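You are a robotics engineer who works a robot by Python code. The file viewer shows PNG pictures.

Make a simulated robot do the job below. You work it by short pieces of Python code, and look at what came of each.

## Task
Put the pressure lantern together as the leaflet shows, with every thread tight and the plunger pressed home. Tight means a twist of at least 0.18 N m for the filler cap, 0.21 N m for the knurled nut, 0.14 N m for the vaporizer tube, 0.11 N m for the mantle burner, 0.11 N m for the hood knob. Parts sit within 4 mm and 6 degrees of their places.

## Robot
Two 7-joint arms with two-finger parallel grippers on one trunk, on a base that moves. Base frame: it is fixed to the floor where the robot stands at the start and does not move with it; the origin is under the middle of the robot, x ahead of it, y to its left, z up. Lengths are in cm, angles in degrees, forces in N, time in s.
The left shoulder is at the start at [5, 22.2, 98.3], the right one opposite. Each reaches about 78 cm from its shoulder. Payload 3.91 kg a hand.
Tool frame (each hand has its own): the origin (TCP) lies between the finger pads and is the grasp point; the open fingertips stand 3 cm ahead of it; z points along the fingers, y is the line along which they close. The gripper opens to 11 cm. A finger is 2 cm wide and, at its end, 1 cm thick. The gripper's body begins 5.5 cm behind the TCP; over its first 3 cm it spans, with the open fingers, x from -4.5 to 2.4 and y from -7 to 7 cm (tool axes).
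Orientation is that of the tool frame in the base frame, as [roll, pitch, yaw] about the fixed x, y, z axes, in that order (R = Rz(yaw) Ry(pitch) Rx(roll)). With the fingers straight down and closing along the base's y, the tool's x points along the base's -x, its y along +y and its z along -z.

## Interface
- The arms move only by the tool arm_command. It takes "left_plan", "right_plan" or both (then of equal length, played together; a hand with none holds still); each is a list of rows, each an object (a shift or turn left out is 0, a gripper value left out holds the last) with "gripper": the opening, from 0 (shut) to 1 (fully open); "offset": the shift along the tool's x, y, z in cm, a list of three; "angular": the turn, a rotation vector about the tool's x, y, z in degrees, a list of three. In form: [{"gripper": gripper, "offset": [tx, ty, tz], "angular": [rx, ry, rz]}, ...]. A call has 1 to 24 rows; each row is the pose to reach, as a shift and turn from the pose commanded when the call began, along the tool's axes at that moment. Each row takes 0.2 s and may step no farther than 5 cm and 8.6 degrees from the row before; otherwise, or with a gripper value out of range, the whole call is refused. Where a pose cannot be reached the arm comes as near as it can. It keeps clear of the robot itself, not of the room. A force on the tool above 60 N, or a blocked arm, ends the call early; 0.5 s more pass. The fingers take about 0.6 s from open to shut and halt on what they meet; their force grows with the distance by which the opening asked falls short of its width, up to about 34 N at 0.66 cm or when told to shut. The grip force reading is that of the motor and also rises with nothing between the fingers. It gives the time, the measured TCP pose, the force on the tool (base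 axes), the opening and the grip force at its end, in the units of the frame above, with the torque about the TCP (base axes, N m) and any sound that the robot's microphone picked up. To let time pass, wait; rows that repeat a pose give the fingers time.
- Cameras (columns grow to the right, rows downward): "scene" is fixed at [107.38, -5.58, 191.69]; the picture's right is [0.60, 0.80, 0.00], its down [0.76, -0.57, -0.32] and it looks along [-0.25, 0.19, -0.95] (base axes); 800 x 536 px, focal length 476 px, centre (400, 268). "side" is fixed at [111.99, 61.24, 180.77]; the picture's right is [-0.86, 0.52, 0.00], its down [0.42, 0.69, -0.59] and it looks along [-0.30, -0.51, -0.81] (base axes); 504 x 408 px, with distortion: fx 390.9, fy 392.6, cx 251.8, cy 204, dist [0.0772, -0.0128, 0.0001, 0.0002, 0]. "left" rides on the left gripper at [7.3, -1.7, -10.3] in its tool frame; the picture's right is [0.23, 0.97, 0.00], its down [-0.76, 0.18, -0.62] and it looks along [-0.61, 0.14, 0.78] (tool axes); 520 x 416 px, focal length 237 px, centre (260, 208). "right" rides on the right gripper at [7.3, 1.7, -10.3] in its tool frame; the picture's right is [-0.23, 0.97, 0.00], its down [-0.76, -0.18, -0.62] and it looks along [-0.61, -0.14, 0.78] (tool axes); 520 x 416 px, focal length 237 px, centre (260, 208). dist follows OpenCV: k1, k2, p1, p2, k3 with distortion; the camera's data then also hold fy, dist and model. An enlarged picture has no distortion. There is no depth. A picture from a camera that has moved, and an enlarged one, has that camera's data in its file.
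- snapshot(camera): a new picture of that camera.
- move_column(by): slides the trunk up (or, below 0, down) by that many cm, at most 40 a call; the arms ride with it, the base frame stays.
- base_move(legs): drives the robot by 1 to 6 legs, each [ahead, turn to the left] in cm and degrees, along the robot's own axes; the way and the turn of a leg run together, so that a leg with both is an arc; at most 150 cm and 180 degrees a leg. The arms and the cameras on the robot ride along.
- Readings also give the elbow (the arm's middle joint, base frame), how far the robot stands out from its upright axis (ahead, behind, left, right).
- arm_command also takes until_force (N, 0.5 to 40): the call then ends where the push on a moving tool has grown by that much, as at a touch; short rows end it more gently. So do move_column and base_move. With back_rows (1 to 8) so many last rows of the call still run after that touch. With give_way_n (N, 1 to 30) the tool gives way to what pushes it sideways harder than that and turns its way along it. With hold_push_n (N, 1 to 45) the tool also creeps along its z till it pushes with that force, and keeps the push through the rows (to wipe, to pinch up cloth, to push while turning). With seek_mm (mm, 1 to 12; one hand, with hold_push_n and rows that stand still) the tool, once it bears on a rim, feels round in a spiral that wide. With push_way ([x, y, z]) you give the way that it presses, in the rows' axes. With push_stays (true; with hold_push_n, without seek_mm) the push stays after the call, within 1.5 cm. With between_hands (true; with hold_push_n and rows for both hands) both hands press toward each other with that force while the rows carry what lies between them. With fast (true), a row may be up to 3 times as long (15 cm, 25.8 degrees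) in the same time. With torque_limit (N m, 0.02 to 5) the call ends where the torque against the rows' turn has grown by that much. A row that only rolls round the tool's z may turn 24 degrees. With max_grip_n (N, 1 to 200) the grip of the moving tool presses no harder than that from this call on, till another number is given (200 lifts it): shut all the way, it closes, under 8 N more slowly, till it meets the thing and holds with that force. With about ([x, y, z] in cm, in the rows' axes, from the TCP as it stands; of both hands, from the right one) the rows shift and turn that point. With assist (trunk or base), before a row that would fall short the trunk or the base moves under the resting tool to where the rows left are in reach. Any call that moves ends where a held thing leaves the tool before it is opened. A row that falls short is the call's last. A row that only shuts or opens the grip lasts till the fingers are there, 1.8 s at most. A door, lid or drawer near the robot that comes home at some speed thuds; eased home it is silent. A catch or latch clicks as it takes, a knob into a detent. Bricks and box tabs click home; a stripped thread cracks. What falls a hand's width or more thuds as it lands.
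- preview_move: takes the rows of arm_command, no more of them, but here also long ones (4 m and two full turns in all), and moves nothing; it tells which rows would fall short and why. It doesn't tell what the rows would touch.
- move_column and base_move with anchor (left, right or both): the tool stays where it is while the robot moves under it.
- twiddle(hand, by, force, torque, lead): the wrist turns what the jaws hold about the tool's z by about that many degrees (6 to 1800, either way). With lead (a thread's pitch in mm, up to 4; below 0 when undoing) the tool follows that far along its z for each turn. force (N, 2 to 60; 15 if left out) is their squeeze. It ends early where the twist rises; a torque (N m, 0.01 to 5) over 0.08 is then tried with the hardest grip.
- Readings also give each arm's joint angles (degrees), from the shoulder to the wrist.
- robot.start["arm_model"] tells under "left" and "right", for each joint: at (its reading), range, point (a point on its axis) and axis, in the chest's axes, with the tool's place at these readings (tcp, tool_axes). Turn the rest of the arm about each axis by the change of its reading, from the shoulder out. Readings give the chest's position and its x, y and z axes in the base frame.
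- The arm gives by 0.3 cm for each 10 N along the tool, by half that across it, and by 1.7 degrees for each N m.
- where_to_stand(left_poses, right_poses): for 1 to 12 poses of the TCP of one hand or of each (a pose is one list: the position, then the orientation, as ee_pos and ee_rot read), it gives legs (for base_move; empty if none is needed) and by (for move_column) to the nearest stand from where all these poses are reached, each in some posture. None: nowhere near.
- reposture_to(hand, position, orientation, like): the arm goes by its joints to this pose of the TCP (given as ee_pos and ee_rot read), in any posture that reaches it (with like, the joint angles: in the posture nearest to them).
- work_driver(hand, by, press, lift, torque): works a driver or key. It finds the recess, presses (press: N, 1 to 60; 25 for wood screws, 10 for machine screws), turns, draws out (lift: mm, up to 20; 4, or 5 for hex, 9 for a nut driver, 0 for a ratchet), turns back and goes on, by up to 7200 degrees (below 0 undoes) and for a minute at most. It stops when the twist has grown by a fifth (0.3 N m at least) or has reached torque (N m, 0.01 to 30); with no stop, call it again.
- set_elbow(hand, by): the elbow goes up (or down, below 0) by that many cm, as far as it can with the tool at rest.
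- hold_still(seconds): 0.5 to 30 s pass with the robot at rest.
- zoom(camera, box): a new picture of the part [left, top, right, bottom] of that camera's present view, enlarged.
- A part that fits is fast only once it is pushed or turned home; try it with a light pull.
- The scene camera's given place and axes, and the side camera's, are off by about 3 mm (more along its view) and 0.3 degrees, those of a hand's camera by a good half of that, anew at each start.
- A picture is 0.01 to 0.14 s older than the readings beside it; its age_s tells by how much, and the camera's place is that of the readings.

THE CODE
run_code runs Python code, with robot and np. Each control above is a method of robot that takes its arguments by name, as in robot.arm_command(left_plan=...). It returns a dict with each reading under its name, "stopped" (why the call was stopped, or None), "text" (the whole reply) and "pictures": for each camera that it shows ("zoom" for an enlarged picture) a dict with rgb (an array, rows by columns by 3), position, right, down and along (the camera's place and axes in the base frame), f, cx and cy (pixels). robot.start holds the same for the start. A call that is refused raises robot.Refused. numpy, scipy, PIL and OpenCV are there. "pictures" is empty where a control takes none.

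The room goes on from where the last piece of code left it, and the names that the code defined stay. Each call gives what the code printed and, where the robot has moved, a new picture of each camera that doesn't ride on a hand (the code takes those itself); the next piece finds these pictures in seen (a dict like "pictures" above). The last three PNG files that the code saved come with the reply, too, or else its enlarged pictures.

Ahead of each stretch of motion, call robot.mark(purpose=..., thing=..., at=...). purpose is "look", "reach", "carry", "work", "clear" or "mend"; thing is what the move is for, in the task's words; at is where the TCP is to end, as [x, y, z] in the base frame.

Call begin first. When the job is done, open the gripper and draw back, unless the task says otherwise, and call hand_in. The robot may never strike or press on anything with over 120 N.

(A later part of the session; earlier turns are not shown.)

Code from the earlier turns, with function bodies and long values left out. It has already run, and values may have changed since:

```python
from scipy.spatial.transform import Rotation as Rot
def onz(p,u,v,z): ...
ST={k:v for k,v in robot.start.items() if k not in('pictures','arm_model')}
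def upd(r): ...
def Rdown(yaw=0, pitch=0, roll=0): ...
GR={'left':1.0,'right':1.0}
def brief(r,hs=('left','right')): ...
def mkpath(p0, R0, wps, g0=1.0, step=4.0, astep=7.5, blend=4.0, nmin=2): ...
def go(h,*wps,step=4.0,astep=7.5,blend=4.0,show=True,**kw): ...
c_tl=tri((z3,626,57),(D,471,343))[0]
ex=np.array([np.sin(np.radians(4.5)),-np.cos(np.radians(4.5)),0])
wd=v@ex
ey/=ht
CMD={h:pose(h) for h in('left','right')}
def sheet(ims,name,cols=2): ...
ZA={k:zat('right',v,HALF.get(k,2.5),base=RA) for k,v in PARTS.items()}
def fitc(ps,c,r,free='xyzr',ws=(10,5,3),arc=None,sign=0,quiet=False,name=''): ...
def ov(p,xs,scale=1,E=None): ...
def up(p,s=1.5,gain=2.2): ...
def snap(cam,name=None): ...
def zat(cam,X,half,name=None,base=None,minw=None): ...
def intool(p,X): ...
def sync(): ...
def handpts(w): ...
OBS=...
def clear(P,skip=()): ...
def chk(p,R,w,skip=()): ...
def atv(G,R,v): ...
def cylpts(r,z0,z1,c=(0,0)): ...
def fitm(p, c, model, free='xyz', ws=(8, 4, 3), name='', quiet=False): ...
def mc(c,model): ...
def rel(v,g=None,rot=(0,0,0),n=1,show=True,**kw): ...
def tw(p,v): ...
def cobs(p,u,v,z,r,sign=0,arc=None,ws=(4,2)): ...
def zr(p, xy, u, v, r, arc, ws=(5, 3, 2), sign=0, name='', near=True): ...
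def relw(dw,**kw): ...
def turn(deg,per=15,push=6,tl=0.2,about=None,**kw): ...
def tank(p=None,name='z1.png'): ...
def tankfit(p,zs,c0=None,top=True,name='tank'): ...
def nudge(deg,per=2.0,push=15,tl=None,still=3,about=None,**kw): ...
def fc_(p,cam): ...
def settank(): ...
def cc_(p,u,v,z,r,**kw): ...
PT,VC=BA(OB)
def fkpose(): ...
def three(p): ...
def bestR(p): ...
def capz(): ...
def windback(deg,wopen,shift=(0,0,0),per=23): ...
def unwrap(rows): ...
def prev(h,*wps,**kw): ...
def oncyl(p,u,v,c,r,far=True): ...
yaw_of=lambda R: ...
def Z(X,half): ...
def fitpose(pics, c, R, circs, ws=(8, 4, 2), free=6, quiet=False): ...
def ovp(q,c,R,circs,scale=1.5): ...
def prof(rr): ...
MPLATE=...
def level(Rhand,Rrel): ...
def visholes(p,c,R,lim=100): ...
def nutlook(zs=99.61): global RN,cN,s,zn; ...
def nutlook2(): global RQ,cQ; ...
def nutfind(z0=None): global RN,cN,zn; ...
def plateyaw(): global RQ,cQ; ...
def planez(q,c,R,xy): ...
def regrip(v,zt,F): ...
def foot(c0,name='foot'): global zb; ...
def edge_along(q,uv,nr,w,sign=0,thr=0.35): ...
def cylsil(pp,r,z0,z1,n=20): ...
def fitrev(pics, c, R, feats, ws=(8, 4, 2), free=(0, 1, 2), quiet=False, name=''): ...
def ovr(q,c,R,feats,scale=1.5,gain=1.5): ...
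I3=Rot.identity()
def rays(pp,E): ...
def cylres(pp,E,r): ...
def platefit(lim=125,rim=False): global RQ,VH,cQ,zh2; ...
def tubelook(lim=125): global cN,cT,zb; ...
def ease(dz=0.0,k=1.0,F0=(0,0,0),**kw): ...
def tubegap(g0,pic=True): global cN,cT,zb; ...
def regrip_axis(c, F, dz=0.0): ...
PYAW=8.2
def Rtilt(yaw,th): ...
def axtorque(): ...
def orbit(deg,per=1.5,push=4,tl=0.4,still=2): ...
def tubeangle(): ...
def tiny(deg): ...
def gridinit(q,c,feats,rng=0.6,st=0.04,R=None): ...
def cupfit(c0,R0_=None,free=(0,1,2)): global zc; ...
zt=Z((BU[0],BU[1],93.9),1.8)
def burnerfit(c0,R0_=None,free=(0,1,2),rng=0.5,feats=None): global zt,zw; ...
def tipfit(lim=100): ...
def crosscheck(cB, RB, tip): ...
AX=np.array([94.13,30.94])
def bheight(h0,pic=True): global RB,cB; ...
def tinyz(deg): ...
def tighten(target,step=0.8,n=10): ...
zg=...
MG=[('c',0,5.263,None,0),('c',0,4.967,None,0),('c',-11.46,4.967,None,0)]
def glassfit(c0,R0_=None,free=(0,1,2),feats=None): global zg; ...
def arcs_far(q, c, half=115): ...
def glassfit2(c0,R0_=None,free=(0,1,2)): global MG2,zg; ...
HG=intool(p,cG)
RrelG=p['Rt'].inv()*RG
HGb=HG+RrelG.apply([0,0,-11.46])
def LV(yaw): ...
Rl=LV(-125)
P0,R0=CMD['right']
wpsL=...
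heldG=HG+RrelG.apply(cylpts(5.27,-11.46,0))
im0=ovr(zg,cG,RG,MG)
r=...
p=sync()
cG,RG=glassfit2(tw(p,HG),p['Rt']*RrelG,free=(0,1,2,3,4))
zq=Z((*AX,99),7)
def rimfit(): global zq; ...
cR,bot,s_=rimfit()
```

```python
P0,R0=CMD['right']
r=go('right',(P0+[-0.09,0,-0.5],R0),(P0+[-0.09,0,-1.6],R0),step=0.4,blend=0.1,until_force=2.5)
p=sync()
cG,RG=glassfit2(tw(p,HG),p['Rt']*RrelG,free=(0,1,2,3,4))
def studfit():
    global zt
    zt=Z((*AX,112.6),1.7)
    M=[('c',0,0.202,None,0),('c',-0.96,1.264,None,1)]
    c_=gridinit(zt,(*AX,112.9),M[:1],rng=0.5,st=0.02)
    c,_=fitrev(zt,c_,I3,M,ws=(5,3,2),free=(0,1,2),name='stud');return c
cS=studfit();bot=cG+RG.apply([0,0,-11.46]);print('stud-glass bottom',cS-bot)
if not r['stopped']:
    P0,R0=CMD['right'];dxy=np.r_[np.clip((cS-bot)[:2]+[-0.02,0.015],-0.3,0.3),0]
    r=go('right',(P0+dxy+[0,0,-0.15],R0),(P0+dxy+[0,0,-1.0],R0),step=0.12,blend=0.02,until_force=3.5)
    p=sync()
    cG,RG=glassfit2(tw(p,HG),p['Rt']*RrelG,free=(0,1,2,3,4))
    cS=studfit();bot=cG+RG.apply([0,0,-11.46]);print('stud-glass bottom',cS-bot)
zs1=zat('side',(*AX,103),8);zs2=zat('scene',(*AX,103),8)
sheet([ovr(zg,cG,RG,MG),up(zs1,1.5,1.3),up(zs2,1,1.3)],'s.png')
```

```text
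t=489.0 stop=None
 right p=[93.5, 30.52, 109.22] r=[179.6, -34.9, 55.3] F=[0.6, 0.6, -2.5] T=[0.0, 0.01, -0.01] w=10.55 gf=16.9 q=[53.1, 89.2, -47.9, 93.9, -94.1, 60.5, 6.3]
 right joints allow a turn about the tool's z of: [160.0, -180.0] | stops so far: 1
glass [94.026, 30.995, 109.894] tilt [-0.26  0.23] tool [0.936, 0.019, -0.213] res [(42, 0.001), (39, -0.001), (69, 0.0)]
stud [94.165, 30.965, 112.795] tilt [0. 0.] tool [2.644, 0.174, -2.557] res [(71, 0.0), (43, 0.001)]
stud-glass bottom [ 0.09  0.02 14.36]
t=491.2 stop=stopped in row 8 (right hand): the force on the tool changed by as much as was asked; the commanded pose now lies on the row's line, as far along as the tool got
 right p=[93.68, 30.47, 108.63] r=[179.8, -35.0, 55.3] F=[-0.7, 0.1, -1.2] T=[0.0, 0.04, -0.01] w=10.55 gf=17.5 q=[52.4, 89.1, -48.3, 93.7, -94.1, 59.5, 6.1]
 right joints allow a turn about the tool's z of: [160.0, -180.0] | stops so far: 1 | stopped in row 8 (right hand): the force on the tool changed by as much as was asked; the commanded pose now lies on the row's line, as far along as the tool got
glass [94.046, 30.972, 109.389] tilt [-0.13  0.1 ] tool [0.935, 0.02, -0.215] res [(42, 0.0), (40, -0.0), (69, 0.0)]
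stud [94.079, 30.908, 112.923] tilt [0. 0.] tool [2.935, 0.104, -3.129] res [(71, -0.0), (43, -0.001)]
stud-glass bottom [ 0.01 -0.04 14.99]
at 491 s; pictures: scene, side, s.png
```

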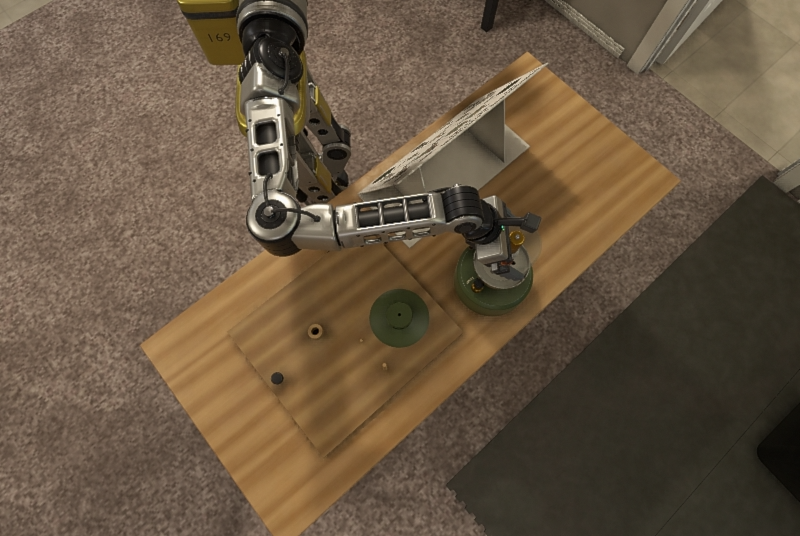

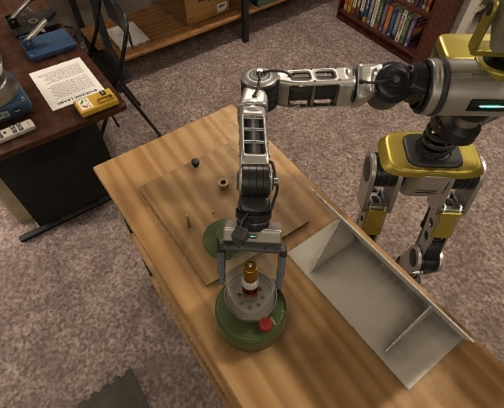

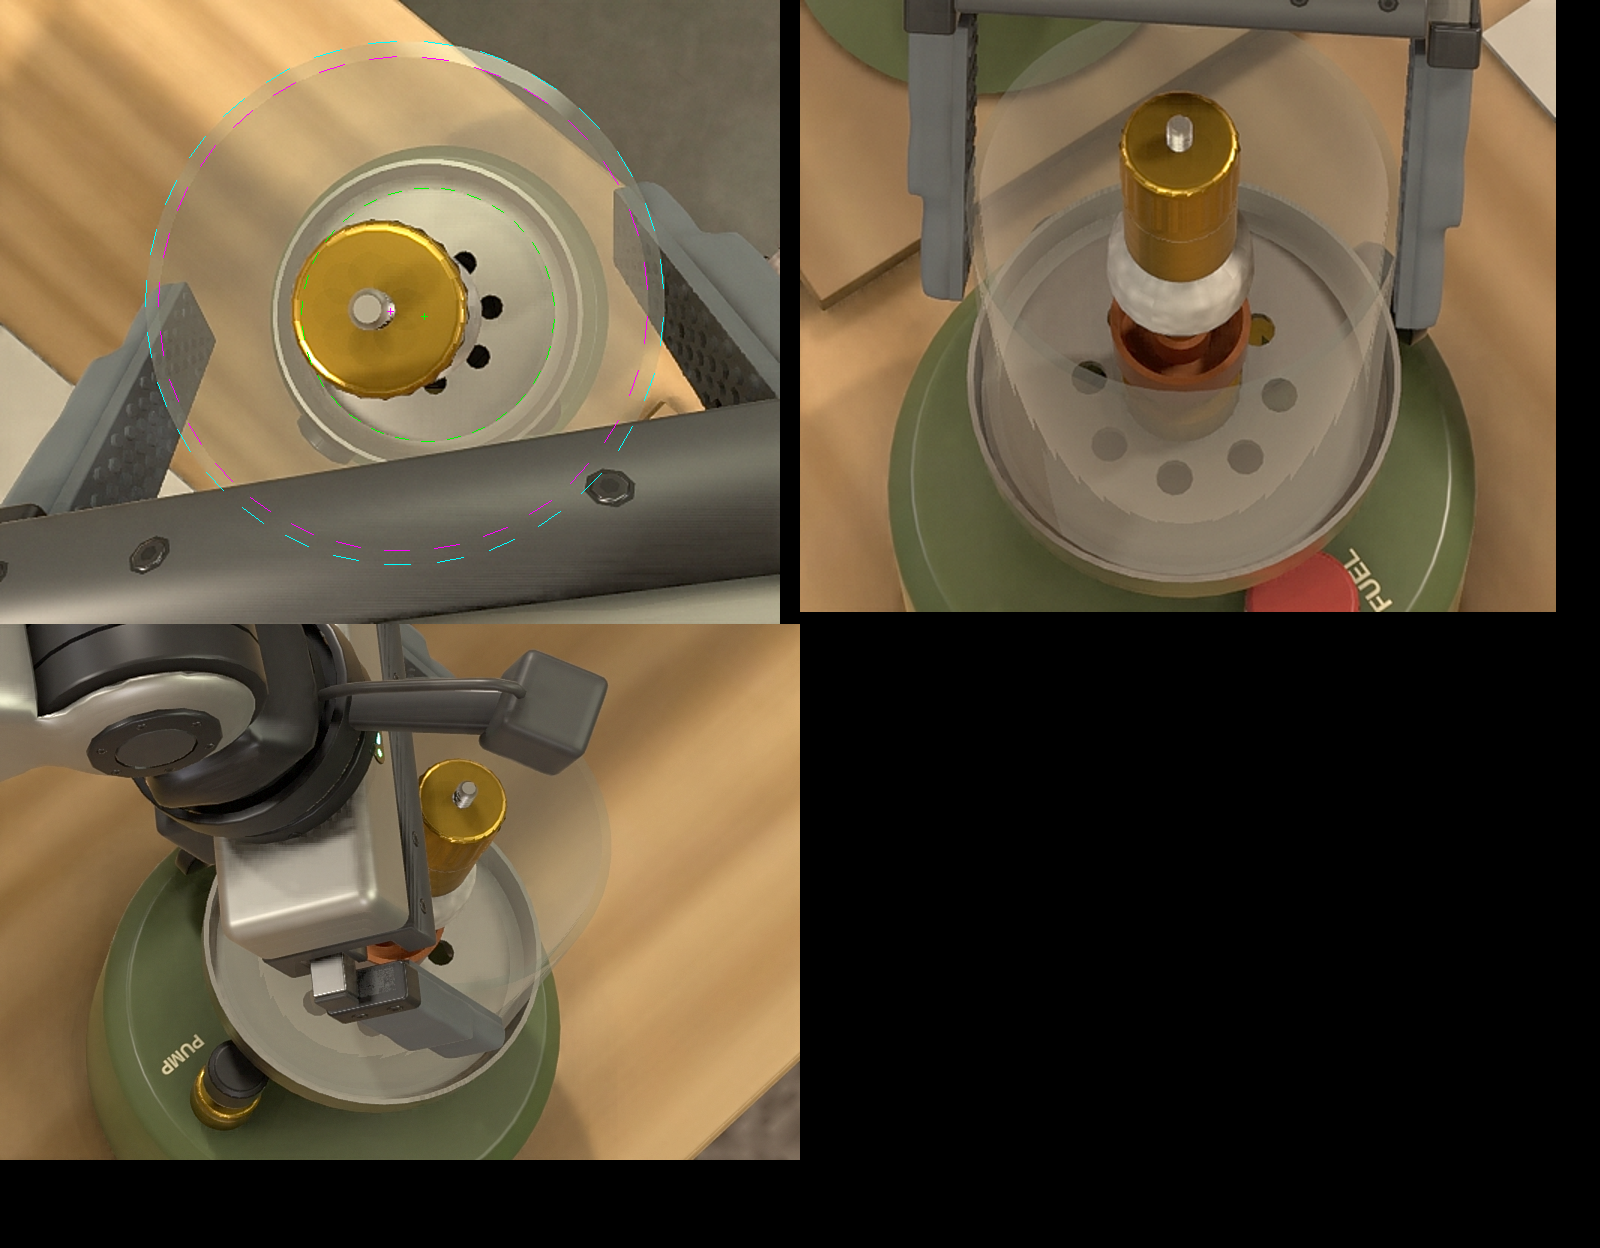

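```python
RQ=Rot.from_euler('z',PYAW,degrees=True)
zh2=Z((*AX,97.6),4)
a0=np.arctan2(p['position'][1]-AX[1],p['position'][0]-AX[0])
VH=[m for m in MPLATE[1:] if abs(np.degrees((np.arctan2(*RQ.apply(m[0])[1::-1])-a0+np.pi)%(2*np.pi)-np.pi))<50]
cQ,RQ=fitpose(zh2,np.array([cS[0]-0.065,cS[1]+0.045,97.7]),RQ,VH,ws=(8,4,2),free=3)
print(len(VH),'glass bottom',bot,'above floor',bot[2]-cQ[2])
ims=[ovp(zh2,cQ,RQ,VH)]
for cam in('side','scene'):
    q=fc_(zat(cam,(*AX,103.5),9),cam)
    rr=fitc(q,(AX[0]-.06,AX[1]+.04,98.76),5.9,free='xy',arc=(-80,80),ws=(6,3),name=cam+' rim',sign=-1)
    gg=fitc(q,(rr[0]+.05,rr[1],109.2),5.263,free='z',arc=(120,240) if cam=='side' else (-60,0),ws=(6,3),name=cam+' glass top')
    ims.append(ov(q,[rr,gg,[gg[0],gg[1],97.68,5.263]],1.4 if cam=='side' else 1))
sheet(ims,'s.png')
```

```text
centre [94.04, 30.957, 97.719] normal deg [0. 0.] med 0.0045 p80 0.0085 [30, 27]
2 glass bottom [94.07 30.95 97.93] above floor 0.2106461681546108
side rim x 94.018 y 30.854 z 98.760 r 5.900 n [40] med 0.008
side glass top x 94.068 y 30.854 z 109.113 r 5.263 n [30] med 0.032
scene rim x 94.049 y 31.067 z 98.760 r 5.900 n [40] med 0.009
scene glass top x 94.099 y 31.067 z 108.866 r 5.263 n [9] med 0.026
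at 491 s; pictures: s.png
```

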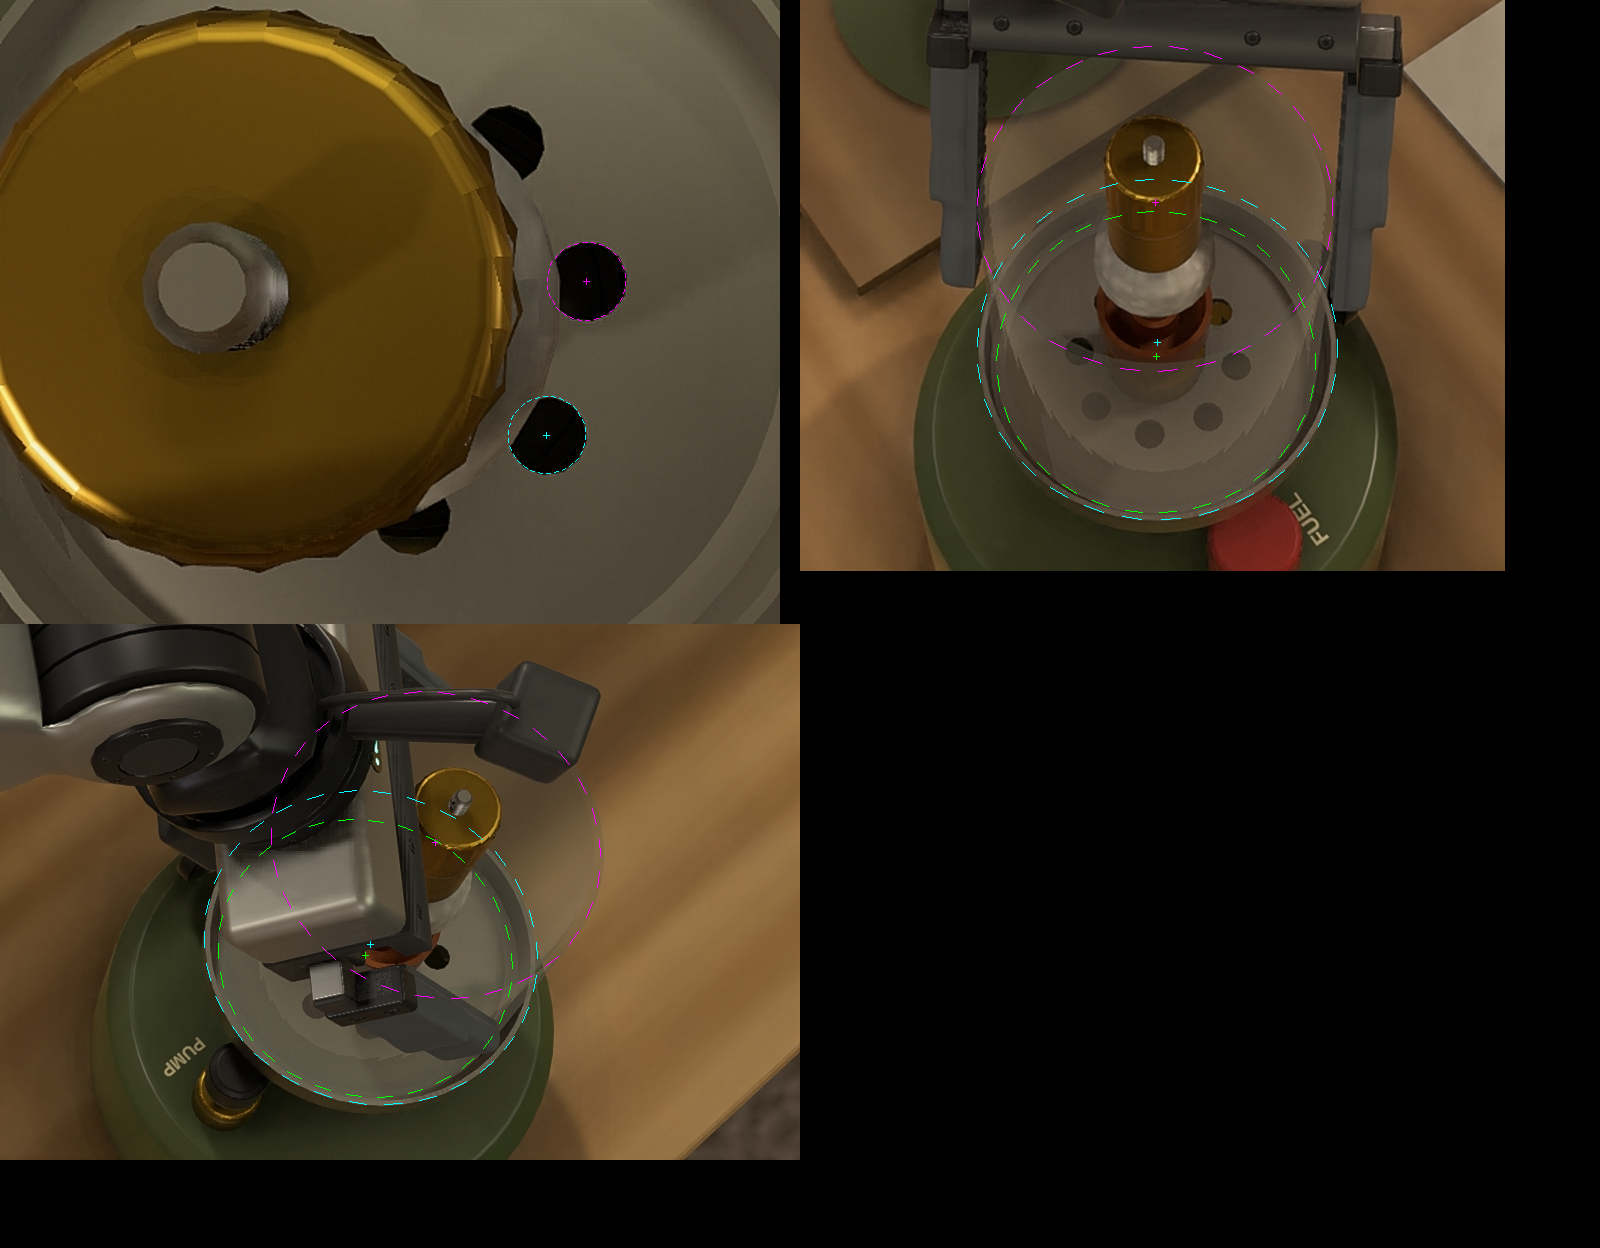

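```python
HO=PT['hood'].copy()
qd=fc_(zat('side',HO-[0,0,1.5],6.5),'side');qs=fc_(zat('scene',HO-[0,0,1.5],6.5),'scene')
ht=fitc([qd,qs],HO,2.65,free='xyzr',ws=(8,4,2),name='top',arc=(100,260))
hb=fitc([qd,qs],(ht[0],ht[1],85.95),5.8,free='r',ws=(15,8,4),name='brim')
ims=[ov(q,[ht,hb,[ht[0],ht[1],87.6,2.75],[ht[0],ht[1],87.2,2.75]],s_) for q,s_ in((qd,1.5),(qs,1))]
sheet(ims+[up(qd,1.5,1.6)],'s.png')
```

```text
top x 88.564 y 8.588 z 88.816 r 2.894 n [23, 40] med 0.012
brim x 88.564 y 8.588 z 85.950 r 5.831 n [27, 0] med 0.133
at 491 s; pictures: s.png
```

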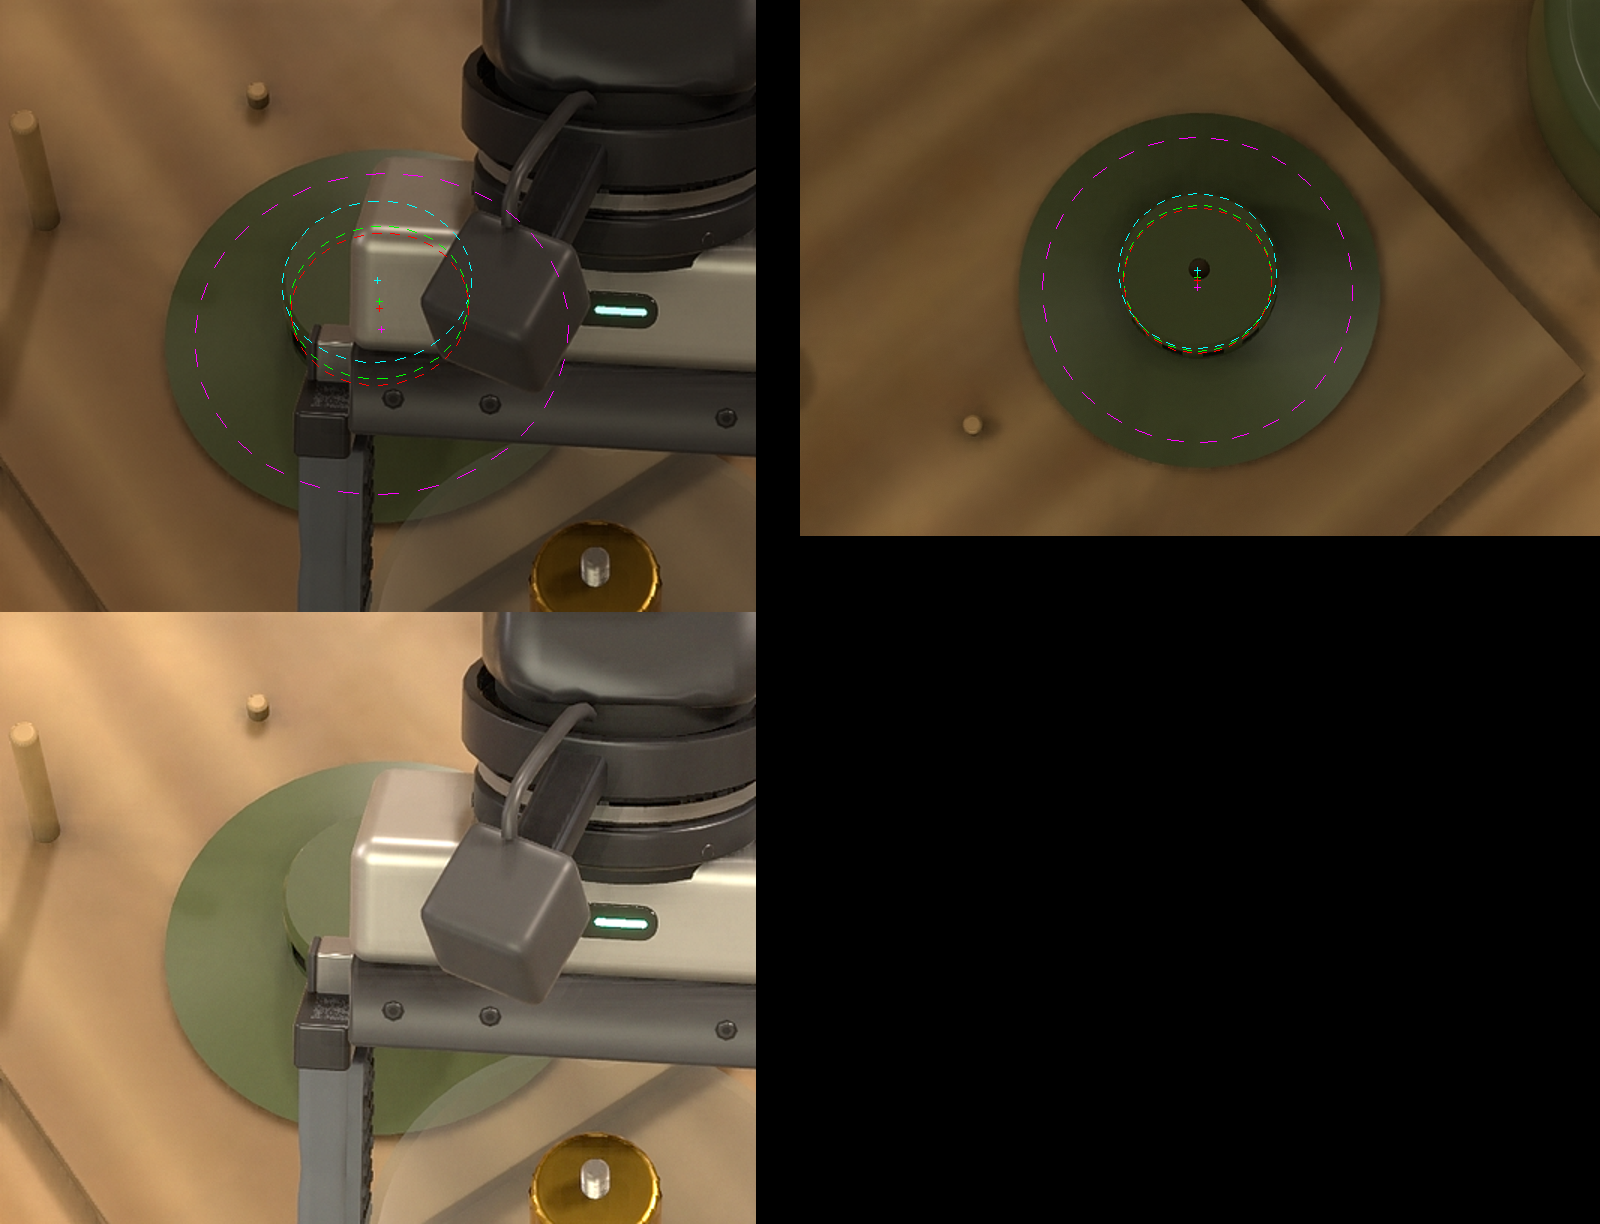

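```python
q=ZA['hood'];print(q['position'],q['rgb'].shape,[k for k in q.keys()])
import glob,json
fs=sorted(glob.glob('pics/*'));print(len(fs),fs[-6:])
up(q,1.5,1.5).save('o.png')
```

```text
[ 73.97   0.3  114.28] (416, 520, 3) ['position', 'right', 'down', 'along', 'f', 'cx', 'cy', 'age_s', 'rgb', 'pos0', 'Rt', 'tcp']
1712 ['pics/995_zoom.json', 'pics/995_zoom.png', 'pics/996_zoom.json', 'pics/996_zoom.png', 'pics/997_zoom.json', 'pics/997_zoom.png']
at 491 s; pictures: o.png
```

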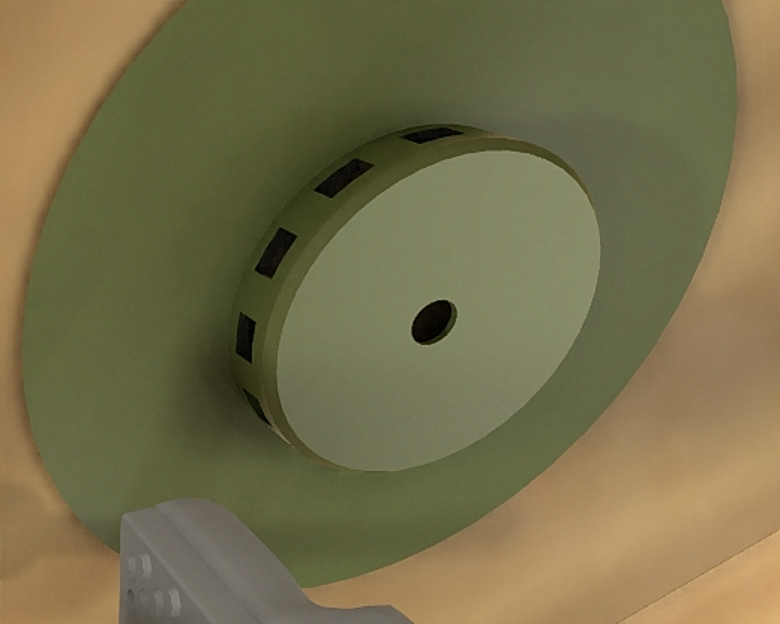

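```python
h0=onz(q,434/1.5,322/1.5,89.03)
hh=fitc(q,h0,0.38,free='xyr',name='hole',ws=(5,3))
hf=fitc(q,hh[:3],2.75,free='r',name='flat top',ws=(10,5,3))
hw=fitc(q,hh[:3]-[0,0,0.25],2.93,free='zr',name='chamfer foot',arc=(-70,70),ws=(6,3))
hj=zr(q,hh[:2],290/1.5,190/1.5,hw[3],(-50,50),name='junction',near=False)
hj=fitc(q,hj[:3],hw[3],free='z',arc=(-50,50),name='junction',ws=(6,3))
hb=fitc(q,(hh[0],hh[1],85.95),6.75,free='zr',name='brim',ws=(15,8,4))
ov(q,[hh,hf,hw,hj,hb],1.5).save('o.png')
```

```text
hole x 88.502 y 8.431 z 89.030 r 0.390 n [90] med 0.002
flat top x 88.502 y 8.431 z 89.030 r 2.784 n [90] med 0.003
chamfer foot x 88.502 y 8.431 z 88.727 r 2.932 n [35] med 0.006
junction x 88.502 y 8.431 z 87.059 r 2.948 n [25] med 0.006
junction x 88.502 y 8.431 z 87.020 r 2.932 n [25] med 0.005
brim x 88.502 y 8.431 z 85.890 r 6.869 n [60] med 0.016
at 491 s; pictures: o.png
```

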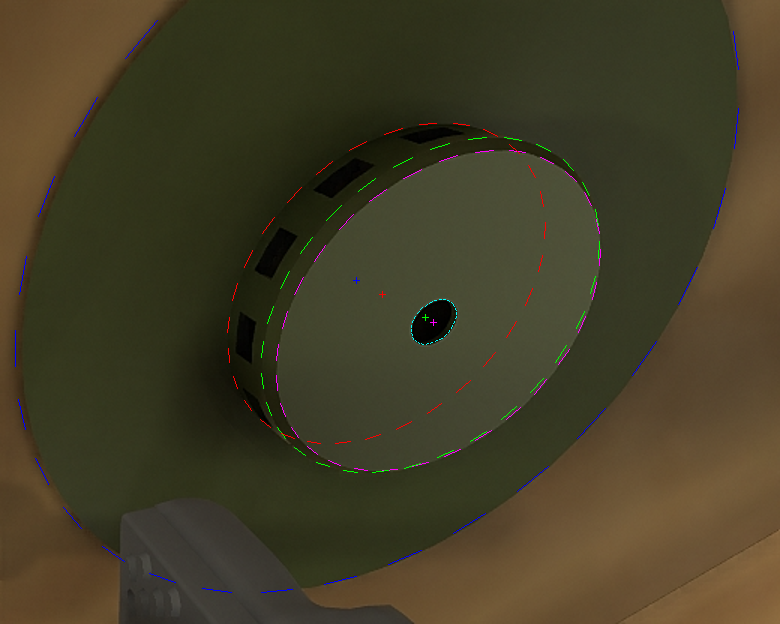

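```python
HO=np.array([88.53,8.52,89.03])
OBS['glasson']=(AX[0],AX[1],5.3,109.35);OBS['peg']=(95.8,-0.7,0.5,91.5);OBS['hood']=(HO[0],HO[1],3.0,89.05);OBS['brim']=(HO[0],HO[1],6.9,87.0)
P0,R0=CMD['right']
robot.mark(purpose='clear',thing='glass globe',at=[float(v) for v in P0+R0.apply([0,0,-7])])
o=[float(v) for v in R0.inv().apply([0,0,-0.08])]
r=upd(robot.arm_command(right_plan=[{'offset':o},{'offset':o,'gripper':1.0}]));GR['right']=1.0;brief(r,('right',))
p=sync()
cG,RG=glassfit2(cG,None,free=(0,1,2,3,4));cS=studfit();print('stud-glass',cS-cG)
P0,R0=CMD['right']
yh=-115
Rh=Rtilt(yh,35);fh=Rdown(yh).apply([1,0,0])
Phd=atv(np.array([HO[0],HO[1],87.35])+0.3*fh,Rh,(-1,0,3.08))
yoff=intool(p,cG)[1]
wpsH=[(P0+R0.apply([0,yoff,-7.5]),R0,1.0),((88.5,17,111.5),Rtilt(-120,35),0.8),(Phd+[0,0,8],Rh,0.68),(Phd+[0,0,3],Rh,0.68)]
print(min((chk(P_,R_,g_*11,skip=())[0] for P_,R_,g_ in mkpath(P0,R0,wpsH,1.0,blend=2.0)[2:])))
if prev('right',*wpsH,blend=2.0):
    r=go('right',(P0+R0.apply([0,yoff,-4]),R0,1.0),step=1.0,until_force=3)
    if not r['stopped']:
        robot.mark(purpose='reach',thing='hood',at=[float(v) for v in Phd])
        go('right',*wpsH,blend=2.0)
        print(ST['right_elbow'])
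    p=sync()
    zo=Z(HO,3.6)
    sheet([up(p,1.5,1.5),up(zo,1.5,1.5),up(zat('side',(*AX,103),9),1.5,1.3)],'s.png')
```

```text
t=491.9 stop=None
 right p=[93.69, 30.42, 108.57] r=[179.7, -34.9, 54.9] F=[-0.2, -0.1, 0.2] T=[0.03, -0.01, -0.03] w=11.0 gf=0.1 q=[52.2, 89.3, -48.4, 94.0, -94.4, 59.1, 7.0]
 right joints allow a turn about the tool's z of: [160.0, -180.0] | stops so far: 1
glass [94.05, 30.991, 109.401] tilt [ 0.21 -0.11] tool [1.011, 0.067, -0.246] res [(42, -0.001), (41, -0.001), (67, 0.0)]
stud [94.087, 30.982, 112.962] tilt [0. 0.] tool [3.062, 0.113, -3.156] res [(71, 0.0), (47, 0.001)]
stud-glass [ 0.04 -0.01  3.56]
Traceback (most recent call last):
  File "code214", line 15, in <module>
    print(min((chk(P_,R_,g_*11,skip=())[0] for P_,R_,g_ in mkpath(P0,R0,wpsH,1.0,blend=2.0)[2:])))
          ~~~^^^^^^^^^^^^^^^^^^^^^^^^^^^^^^^^^^^^^^^^^^^^^^^^^^^^^^^^^^^^^^^^^^^^^^^^^^^^^^^^^^^^
  File "code214", line 15, in <genexpr>
    print(min((chk(P_,R_,g_*11,skip=())[0] for P_,R_,g_ in mkpath(P0,R0,wpsH,1.0,blend=2.0)[2:])))
               ~~~^^^^^^^^^^^^^^^^^^^^^
  File "code34", line 32, in chk
    return clear(np.vstack([F,B]),skip),(B[:,2]-surf(B[:,0],B[:,1])).min(),(F[:,2]-surf(F[:,0],F[:,1])).min()
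           ~~~~~^^^^^^^^^^^^^^^^^^^^^^^
  File "code34", line 26, in clear
    Q=P-c_tl;u=np.clip(Q@ex,0,wd);v=np.clip(Q@ey,0,ht)
                                    ~~~~~~~^^^^^^^^^^^
ValueError: operands could not be broadcast together with shapes (689,) () (4,)
at 492 s; pictures: scene, side, 1000_zoom.png, 1001_zoom.png
```

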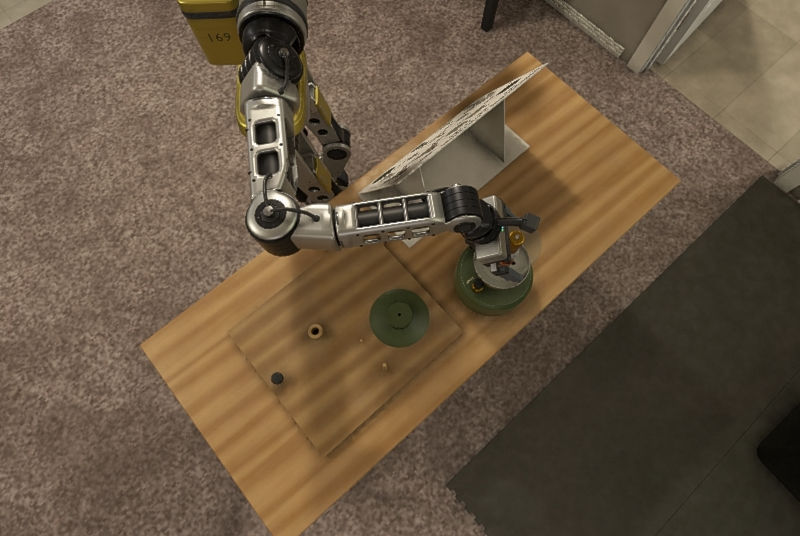

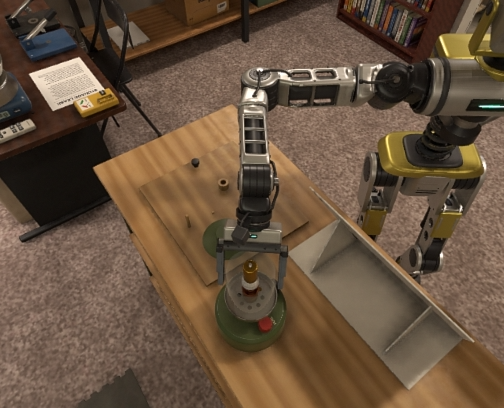

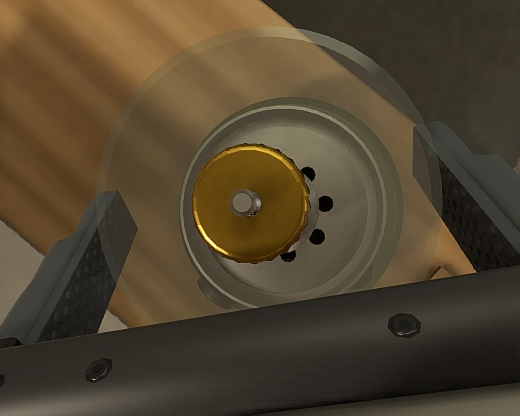

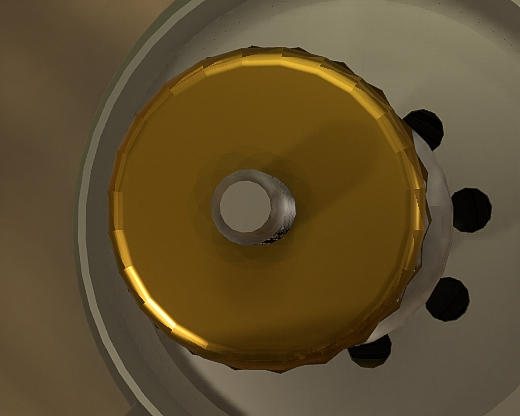

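```python
ht=float((85.3-c_tl[2])/ey[2]);print(c_tl,ex,ey,wd,ht)
print(min((chk(P_,R_,g_*11,skip=())[0] for P_,R_,g_ in mkpath(P0,R0,wpsH,1.0,blend=2.0)[2:])))
if prev('right',*wpsH,blend=2.0):
    r=go('right',(P0+R0.apply([0,yoff,-4]),R0,1.0),step=1.0,until_force=3)
    if not r['stopped']:
        robot.mark(purpose='reach',thing='hood',at=[float(v) for v in Phd])
        go('right',*wpsH,blend=2.0)
        print(ST['right_elbow'])
    p=sync()
    zo=Z(HO,3.6)
    sheet([up(p,1.5,1.5),up(zo,1.5,1.5),up(zat('side',(*AX,103),9),1.5,1.3)],'s.png')
```

```text
[ 68.86  62.14 111.26] [ 0.08 -1.    0.  ] [-0.49 -0.04 -0.87] 41.89833688380134 29.82309056417833
(np.float64(1.5572778750270742), 'hood')
12 rows: every row is in reach
t=494.1 stop=None
 right p=[92.48, 28.64, 111.77] r=[179.7, -34.9, 54.9] F=[0.7, 0.5, 0.1] T=[0.0, -0.02, 0.02] w=11.0 gf=0.0 q=[53.8, 94.0, -46.3, 97.7, -90.9, 62.5, 7.0]
 right joints allow a turn about the tool's z of: [160.0, -170.0] | stops so far: 1
t=497.0 stop=None
 right p=[88.43, 7.74, 93.49] r=[179.6, -34.9, 65.6] F=[-0.2, 0.0, -0.4] T=[0.01, 0.02, 0.02] w=7.5 gf=0.1 q=[79.1, 117.2, -111.3, 93.6, -50.9, 34.1, -60.4]
 right joints allow a turn about the tool's z of: [310.0, -120.0] | stops so far: 1
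[61.6, -13.01, 124.03]
at 497 s; pictures: scene, side, s.png
```

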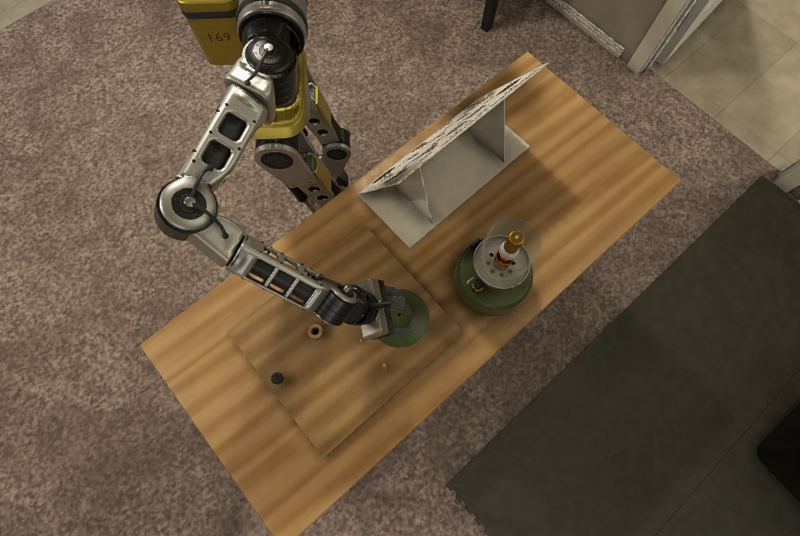

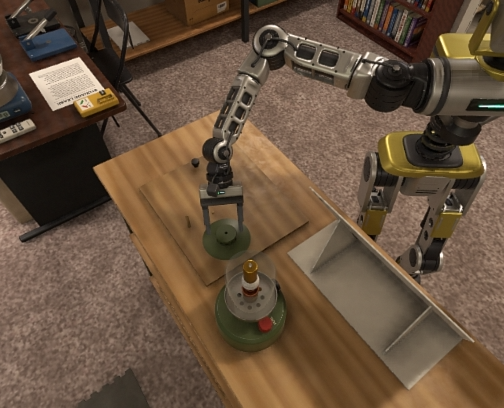

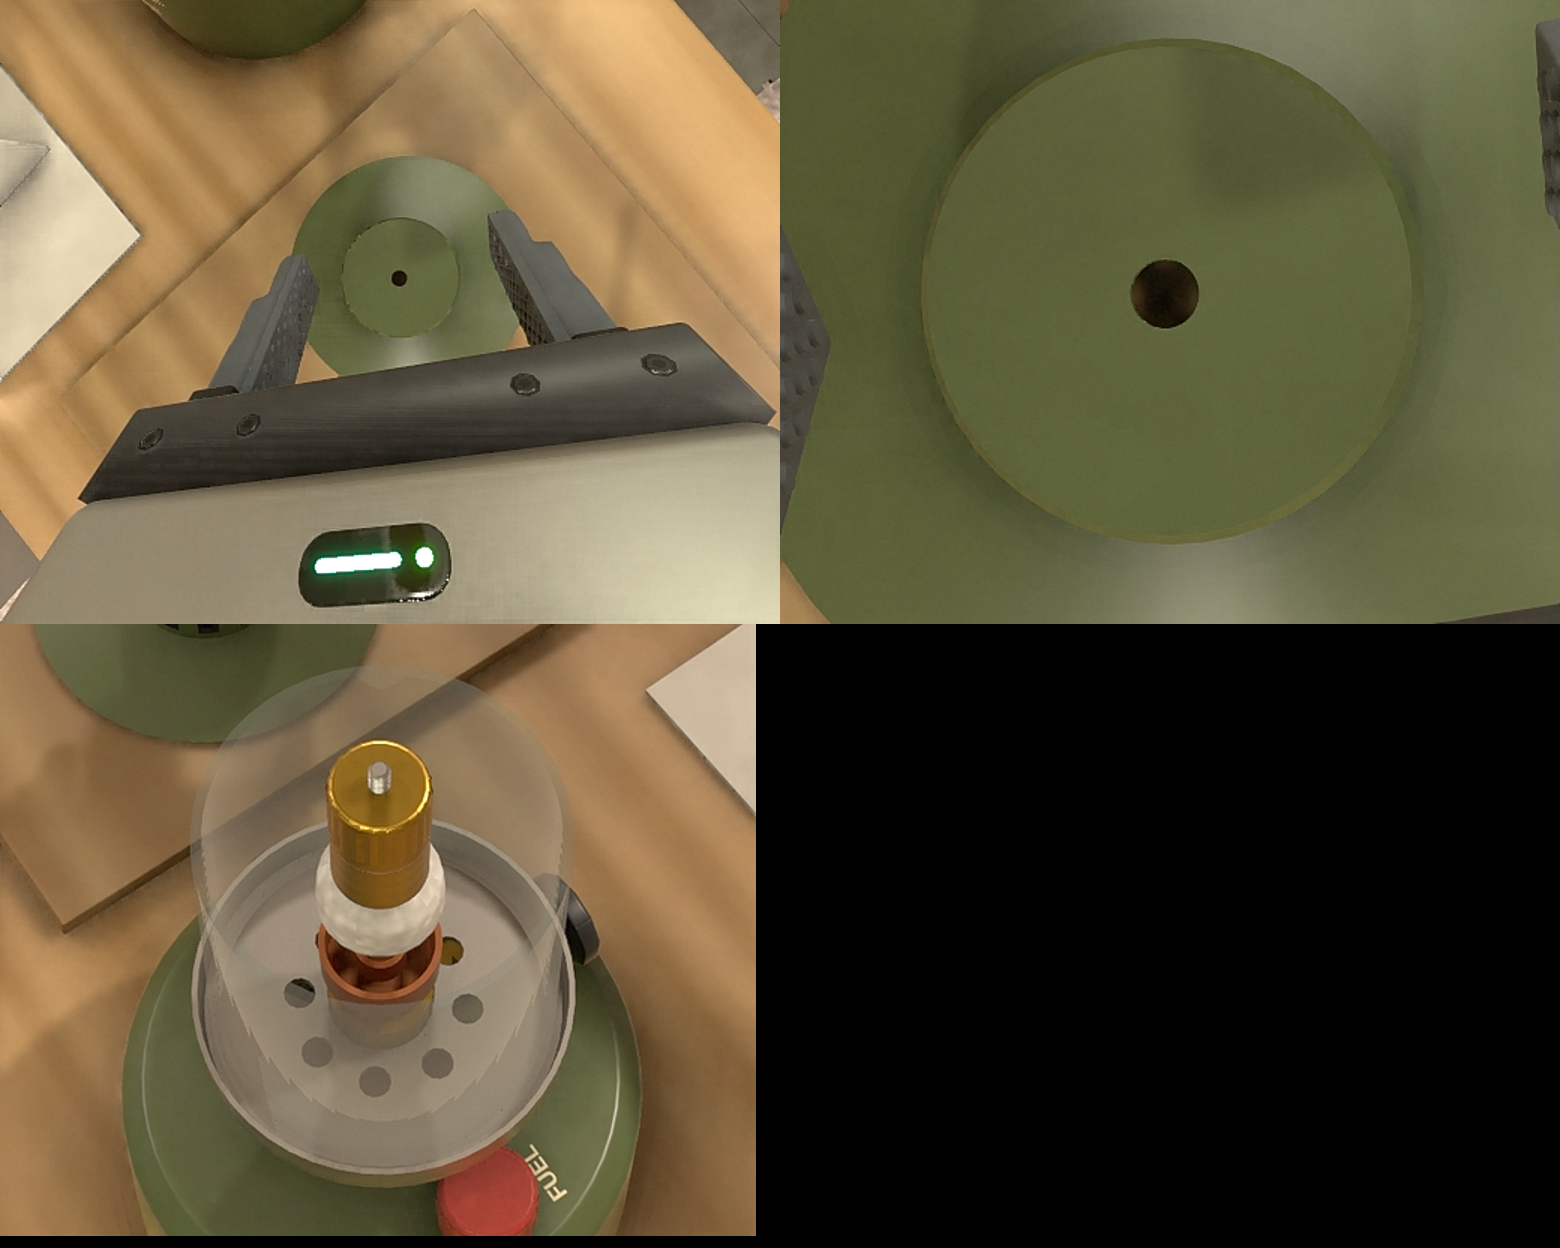

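```python
MH=[('c',0,0.39,None,1),('c',-0.3,2.932,None,0)]
def hoodfit(c0,R0_=None,free=(0,1,2),brim=True):
    global zo,zo2
    zo=Z(c0,3.6);zo2=Z(np.array(c0)-[0,0,2],8)
    c_=gridinit(zo,c0,[('c',0,0.39,None,0)],rng=0.6,st=0.03,R=R0_)
    A=arcs_far(p,c0,55)
    M=[('c',0,0.39,None,0),('c',-0.3,2.932,[(A[0],A[1]),(A[0]+180+15,A[1]+180-15)],0),('c',-3.08,6.83,(A[0]+10,A[1]-10),0)]
    return fitrev([zo,zo2],c_,R0_ or I3,M if brim else M[:2],ws=(5,3,2),free=free,name='hood')
cH,RH=hoodfit(HO,free=(0,1))
Phd=atv(np.array([cH[0],cH[1],87.4])+0.3*fh,Rh,(-1,0,3.08))
P0,R0=CMD['right']
r=go('right',(Phd+[0,0,1.2],Rh,0.64),(Phd,Rh,0.64),step=0.8,blend=0.2,until_force=2.5)
p=sync()
cH,RH=hoodfit(cH,free=(0,1))
print('corner-hood',tw(p,(-1,0,3.08))-cH,intool(p,cH))
sheet([ovr(zo,cH,RH,MH),ovr(zo2,cH,RH,MH+[('c',-3.08,6.83)]),up(zat('side',HO,5),1.5,1.4)],'s.png')
```

```text
hood [88.596, 8.755, 89.03] tilt [0. 0.] tool [-1.917, -0.303, 4.171] res [(71, 0.004), (38, 0.017), (71, -0.0), (38, 0.017), (18, 0.01)]
t=498.9 stop=None
 right p=[88.28, 8.24, 90.46] r=[-179.7, -34.7, 64.8] F=[-0.3, -1.1, 0.0] T=[-0.02, 0.03, -0.01] w=7.1 gf=0.0 q=[82.2, 114.1, -118.8, 91.1, -47.5, 30.2, -64.1]
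 right joints allow a turn about the tool's z of: [310.0, -120.0] | stops so far: 1
hood [88.395, 8.666, 89.03] tilt [0. 0.] tool [-0.35, 0.033, 1.463] res [(71, 0.004), (37, 0.018), (1, 0.017), (71, 0.0), (37, 0.017), (17, 0.01)]
corner-hood [ 0.13  0.37 -1.7 ] [-0.35  0.03  1.46]
at 499 s; pictures: scene, side, s.png
```

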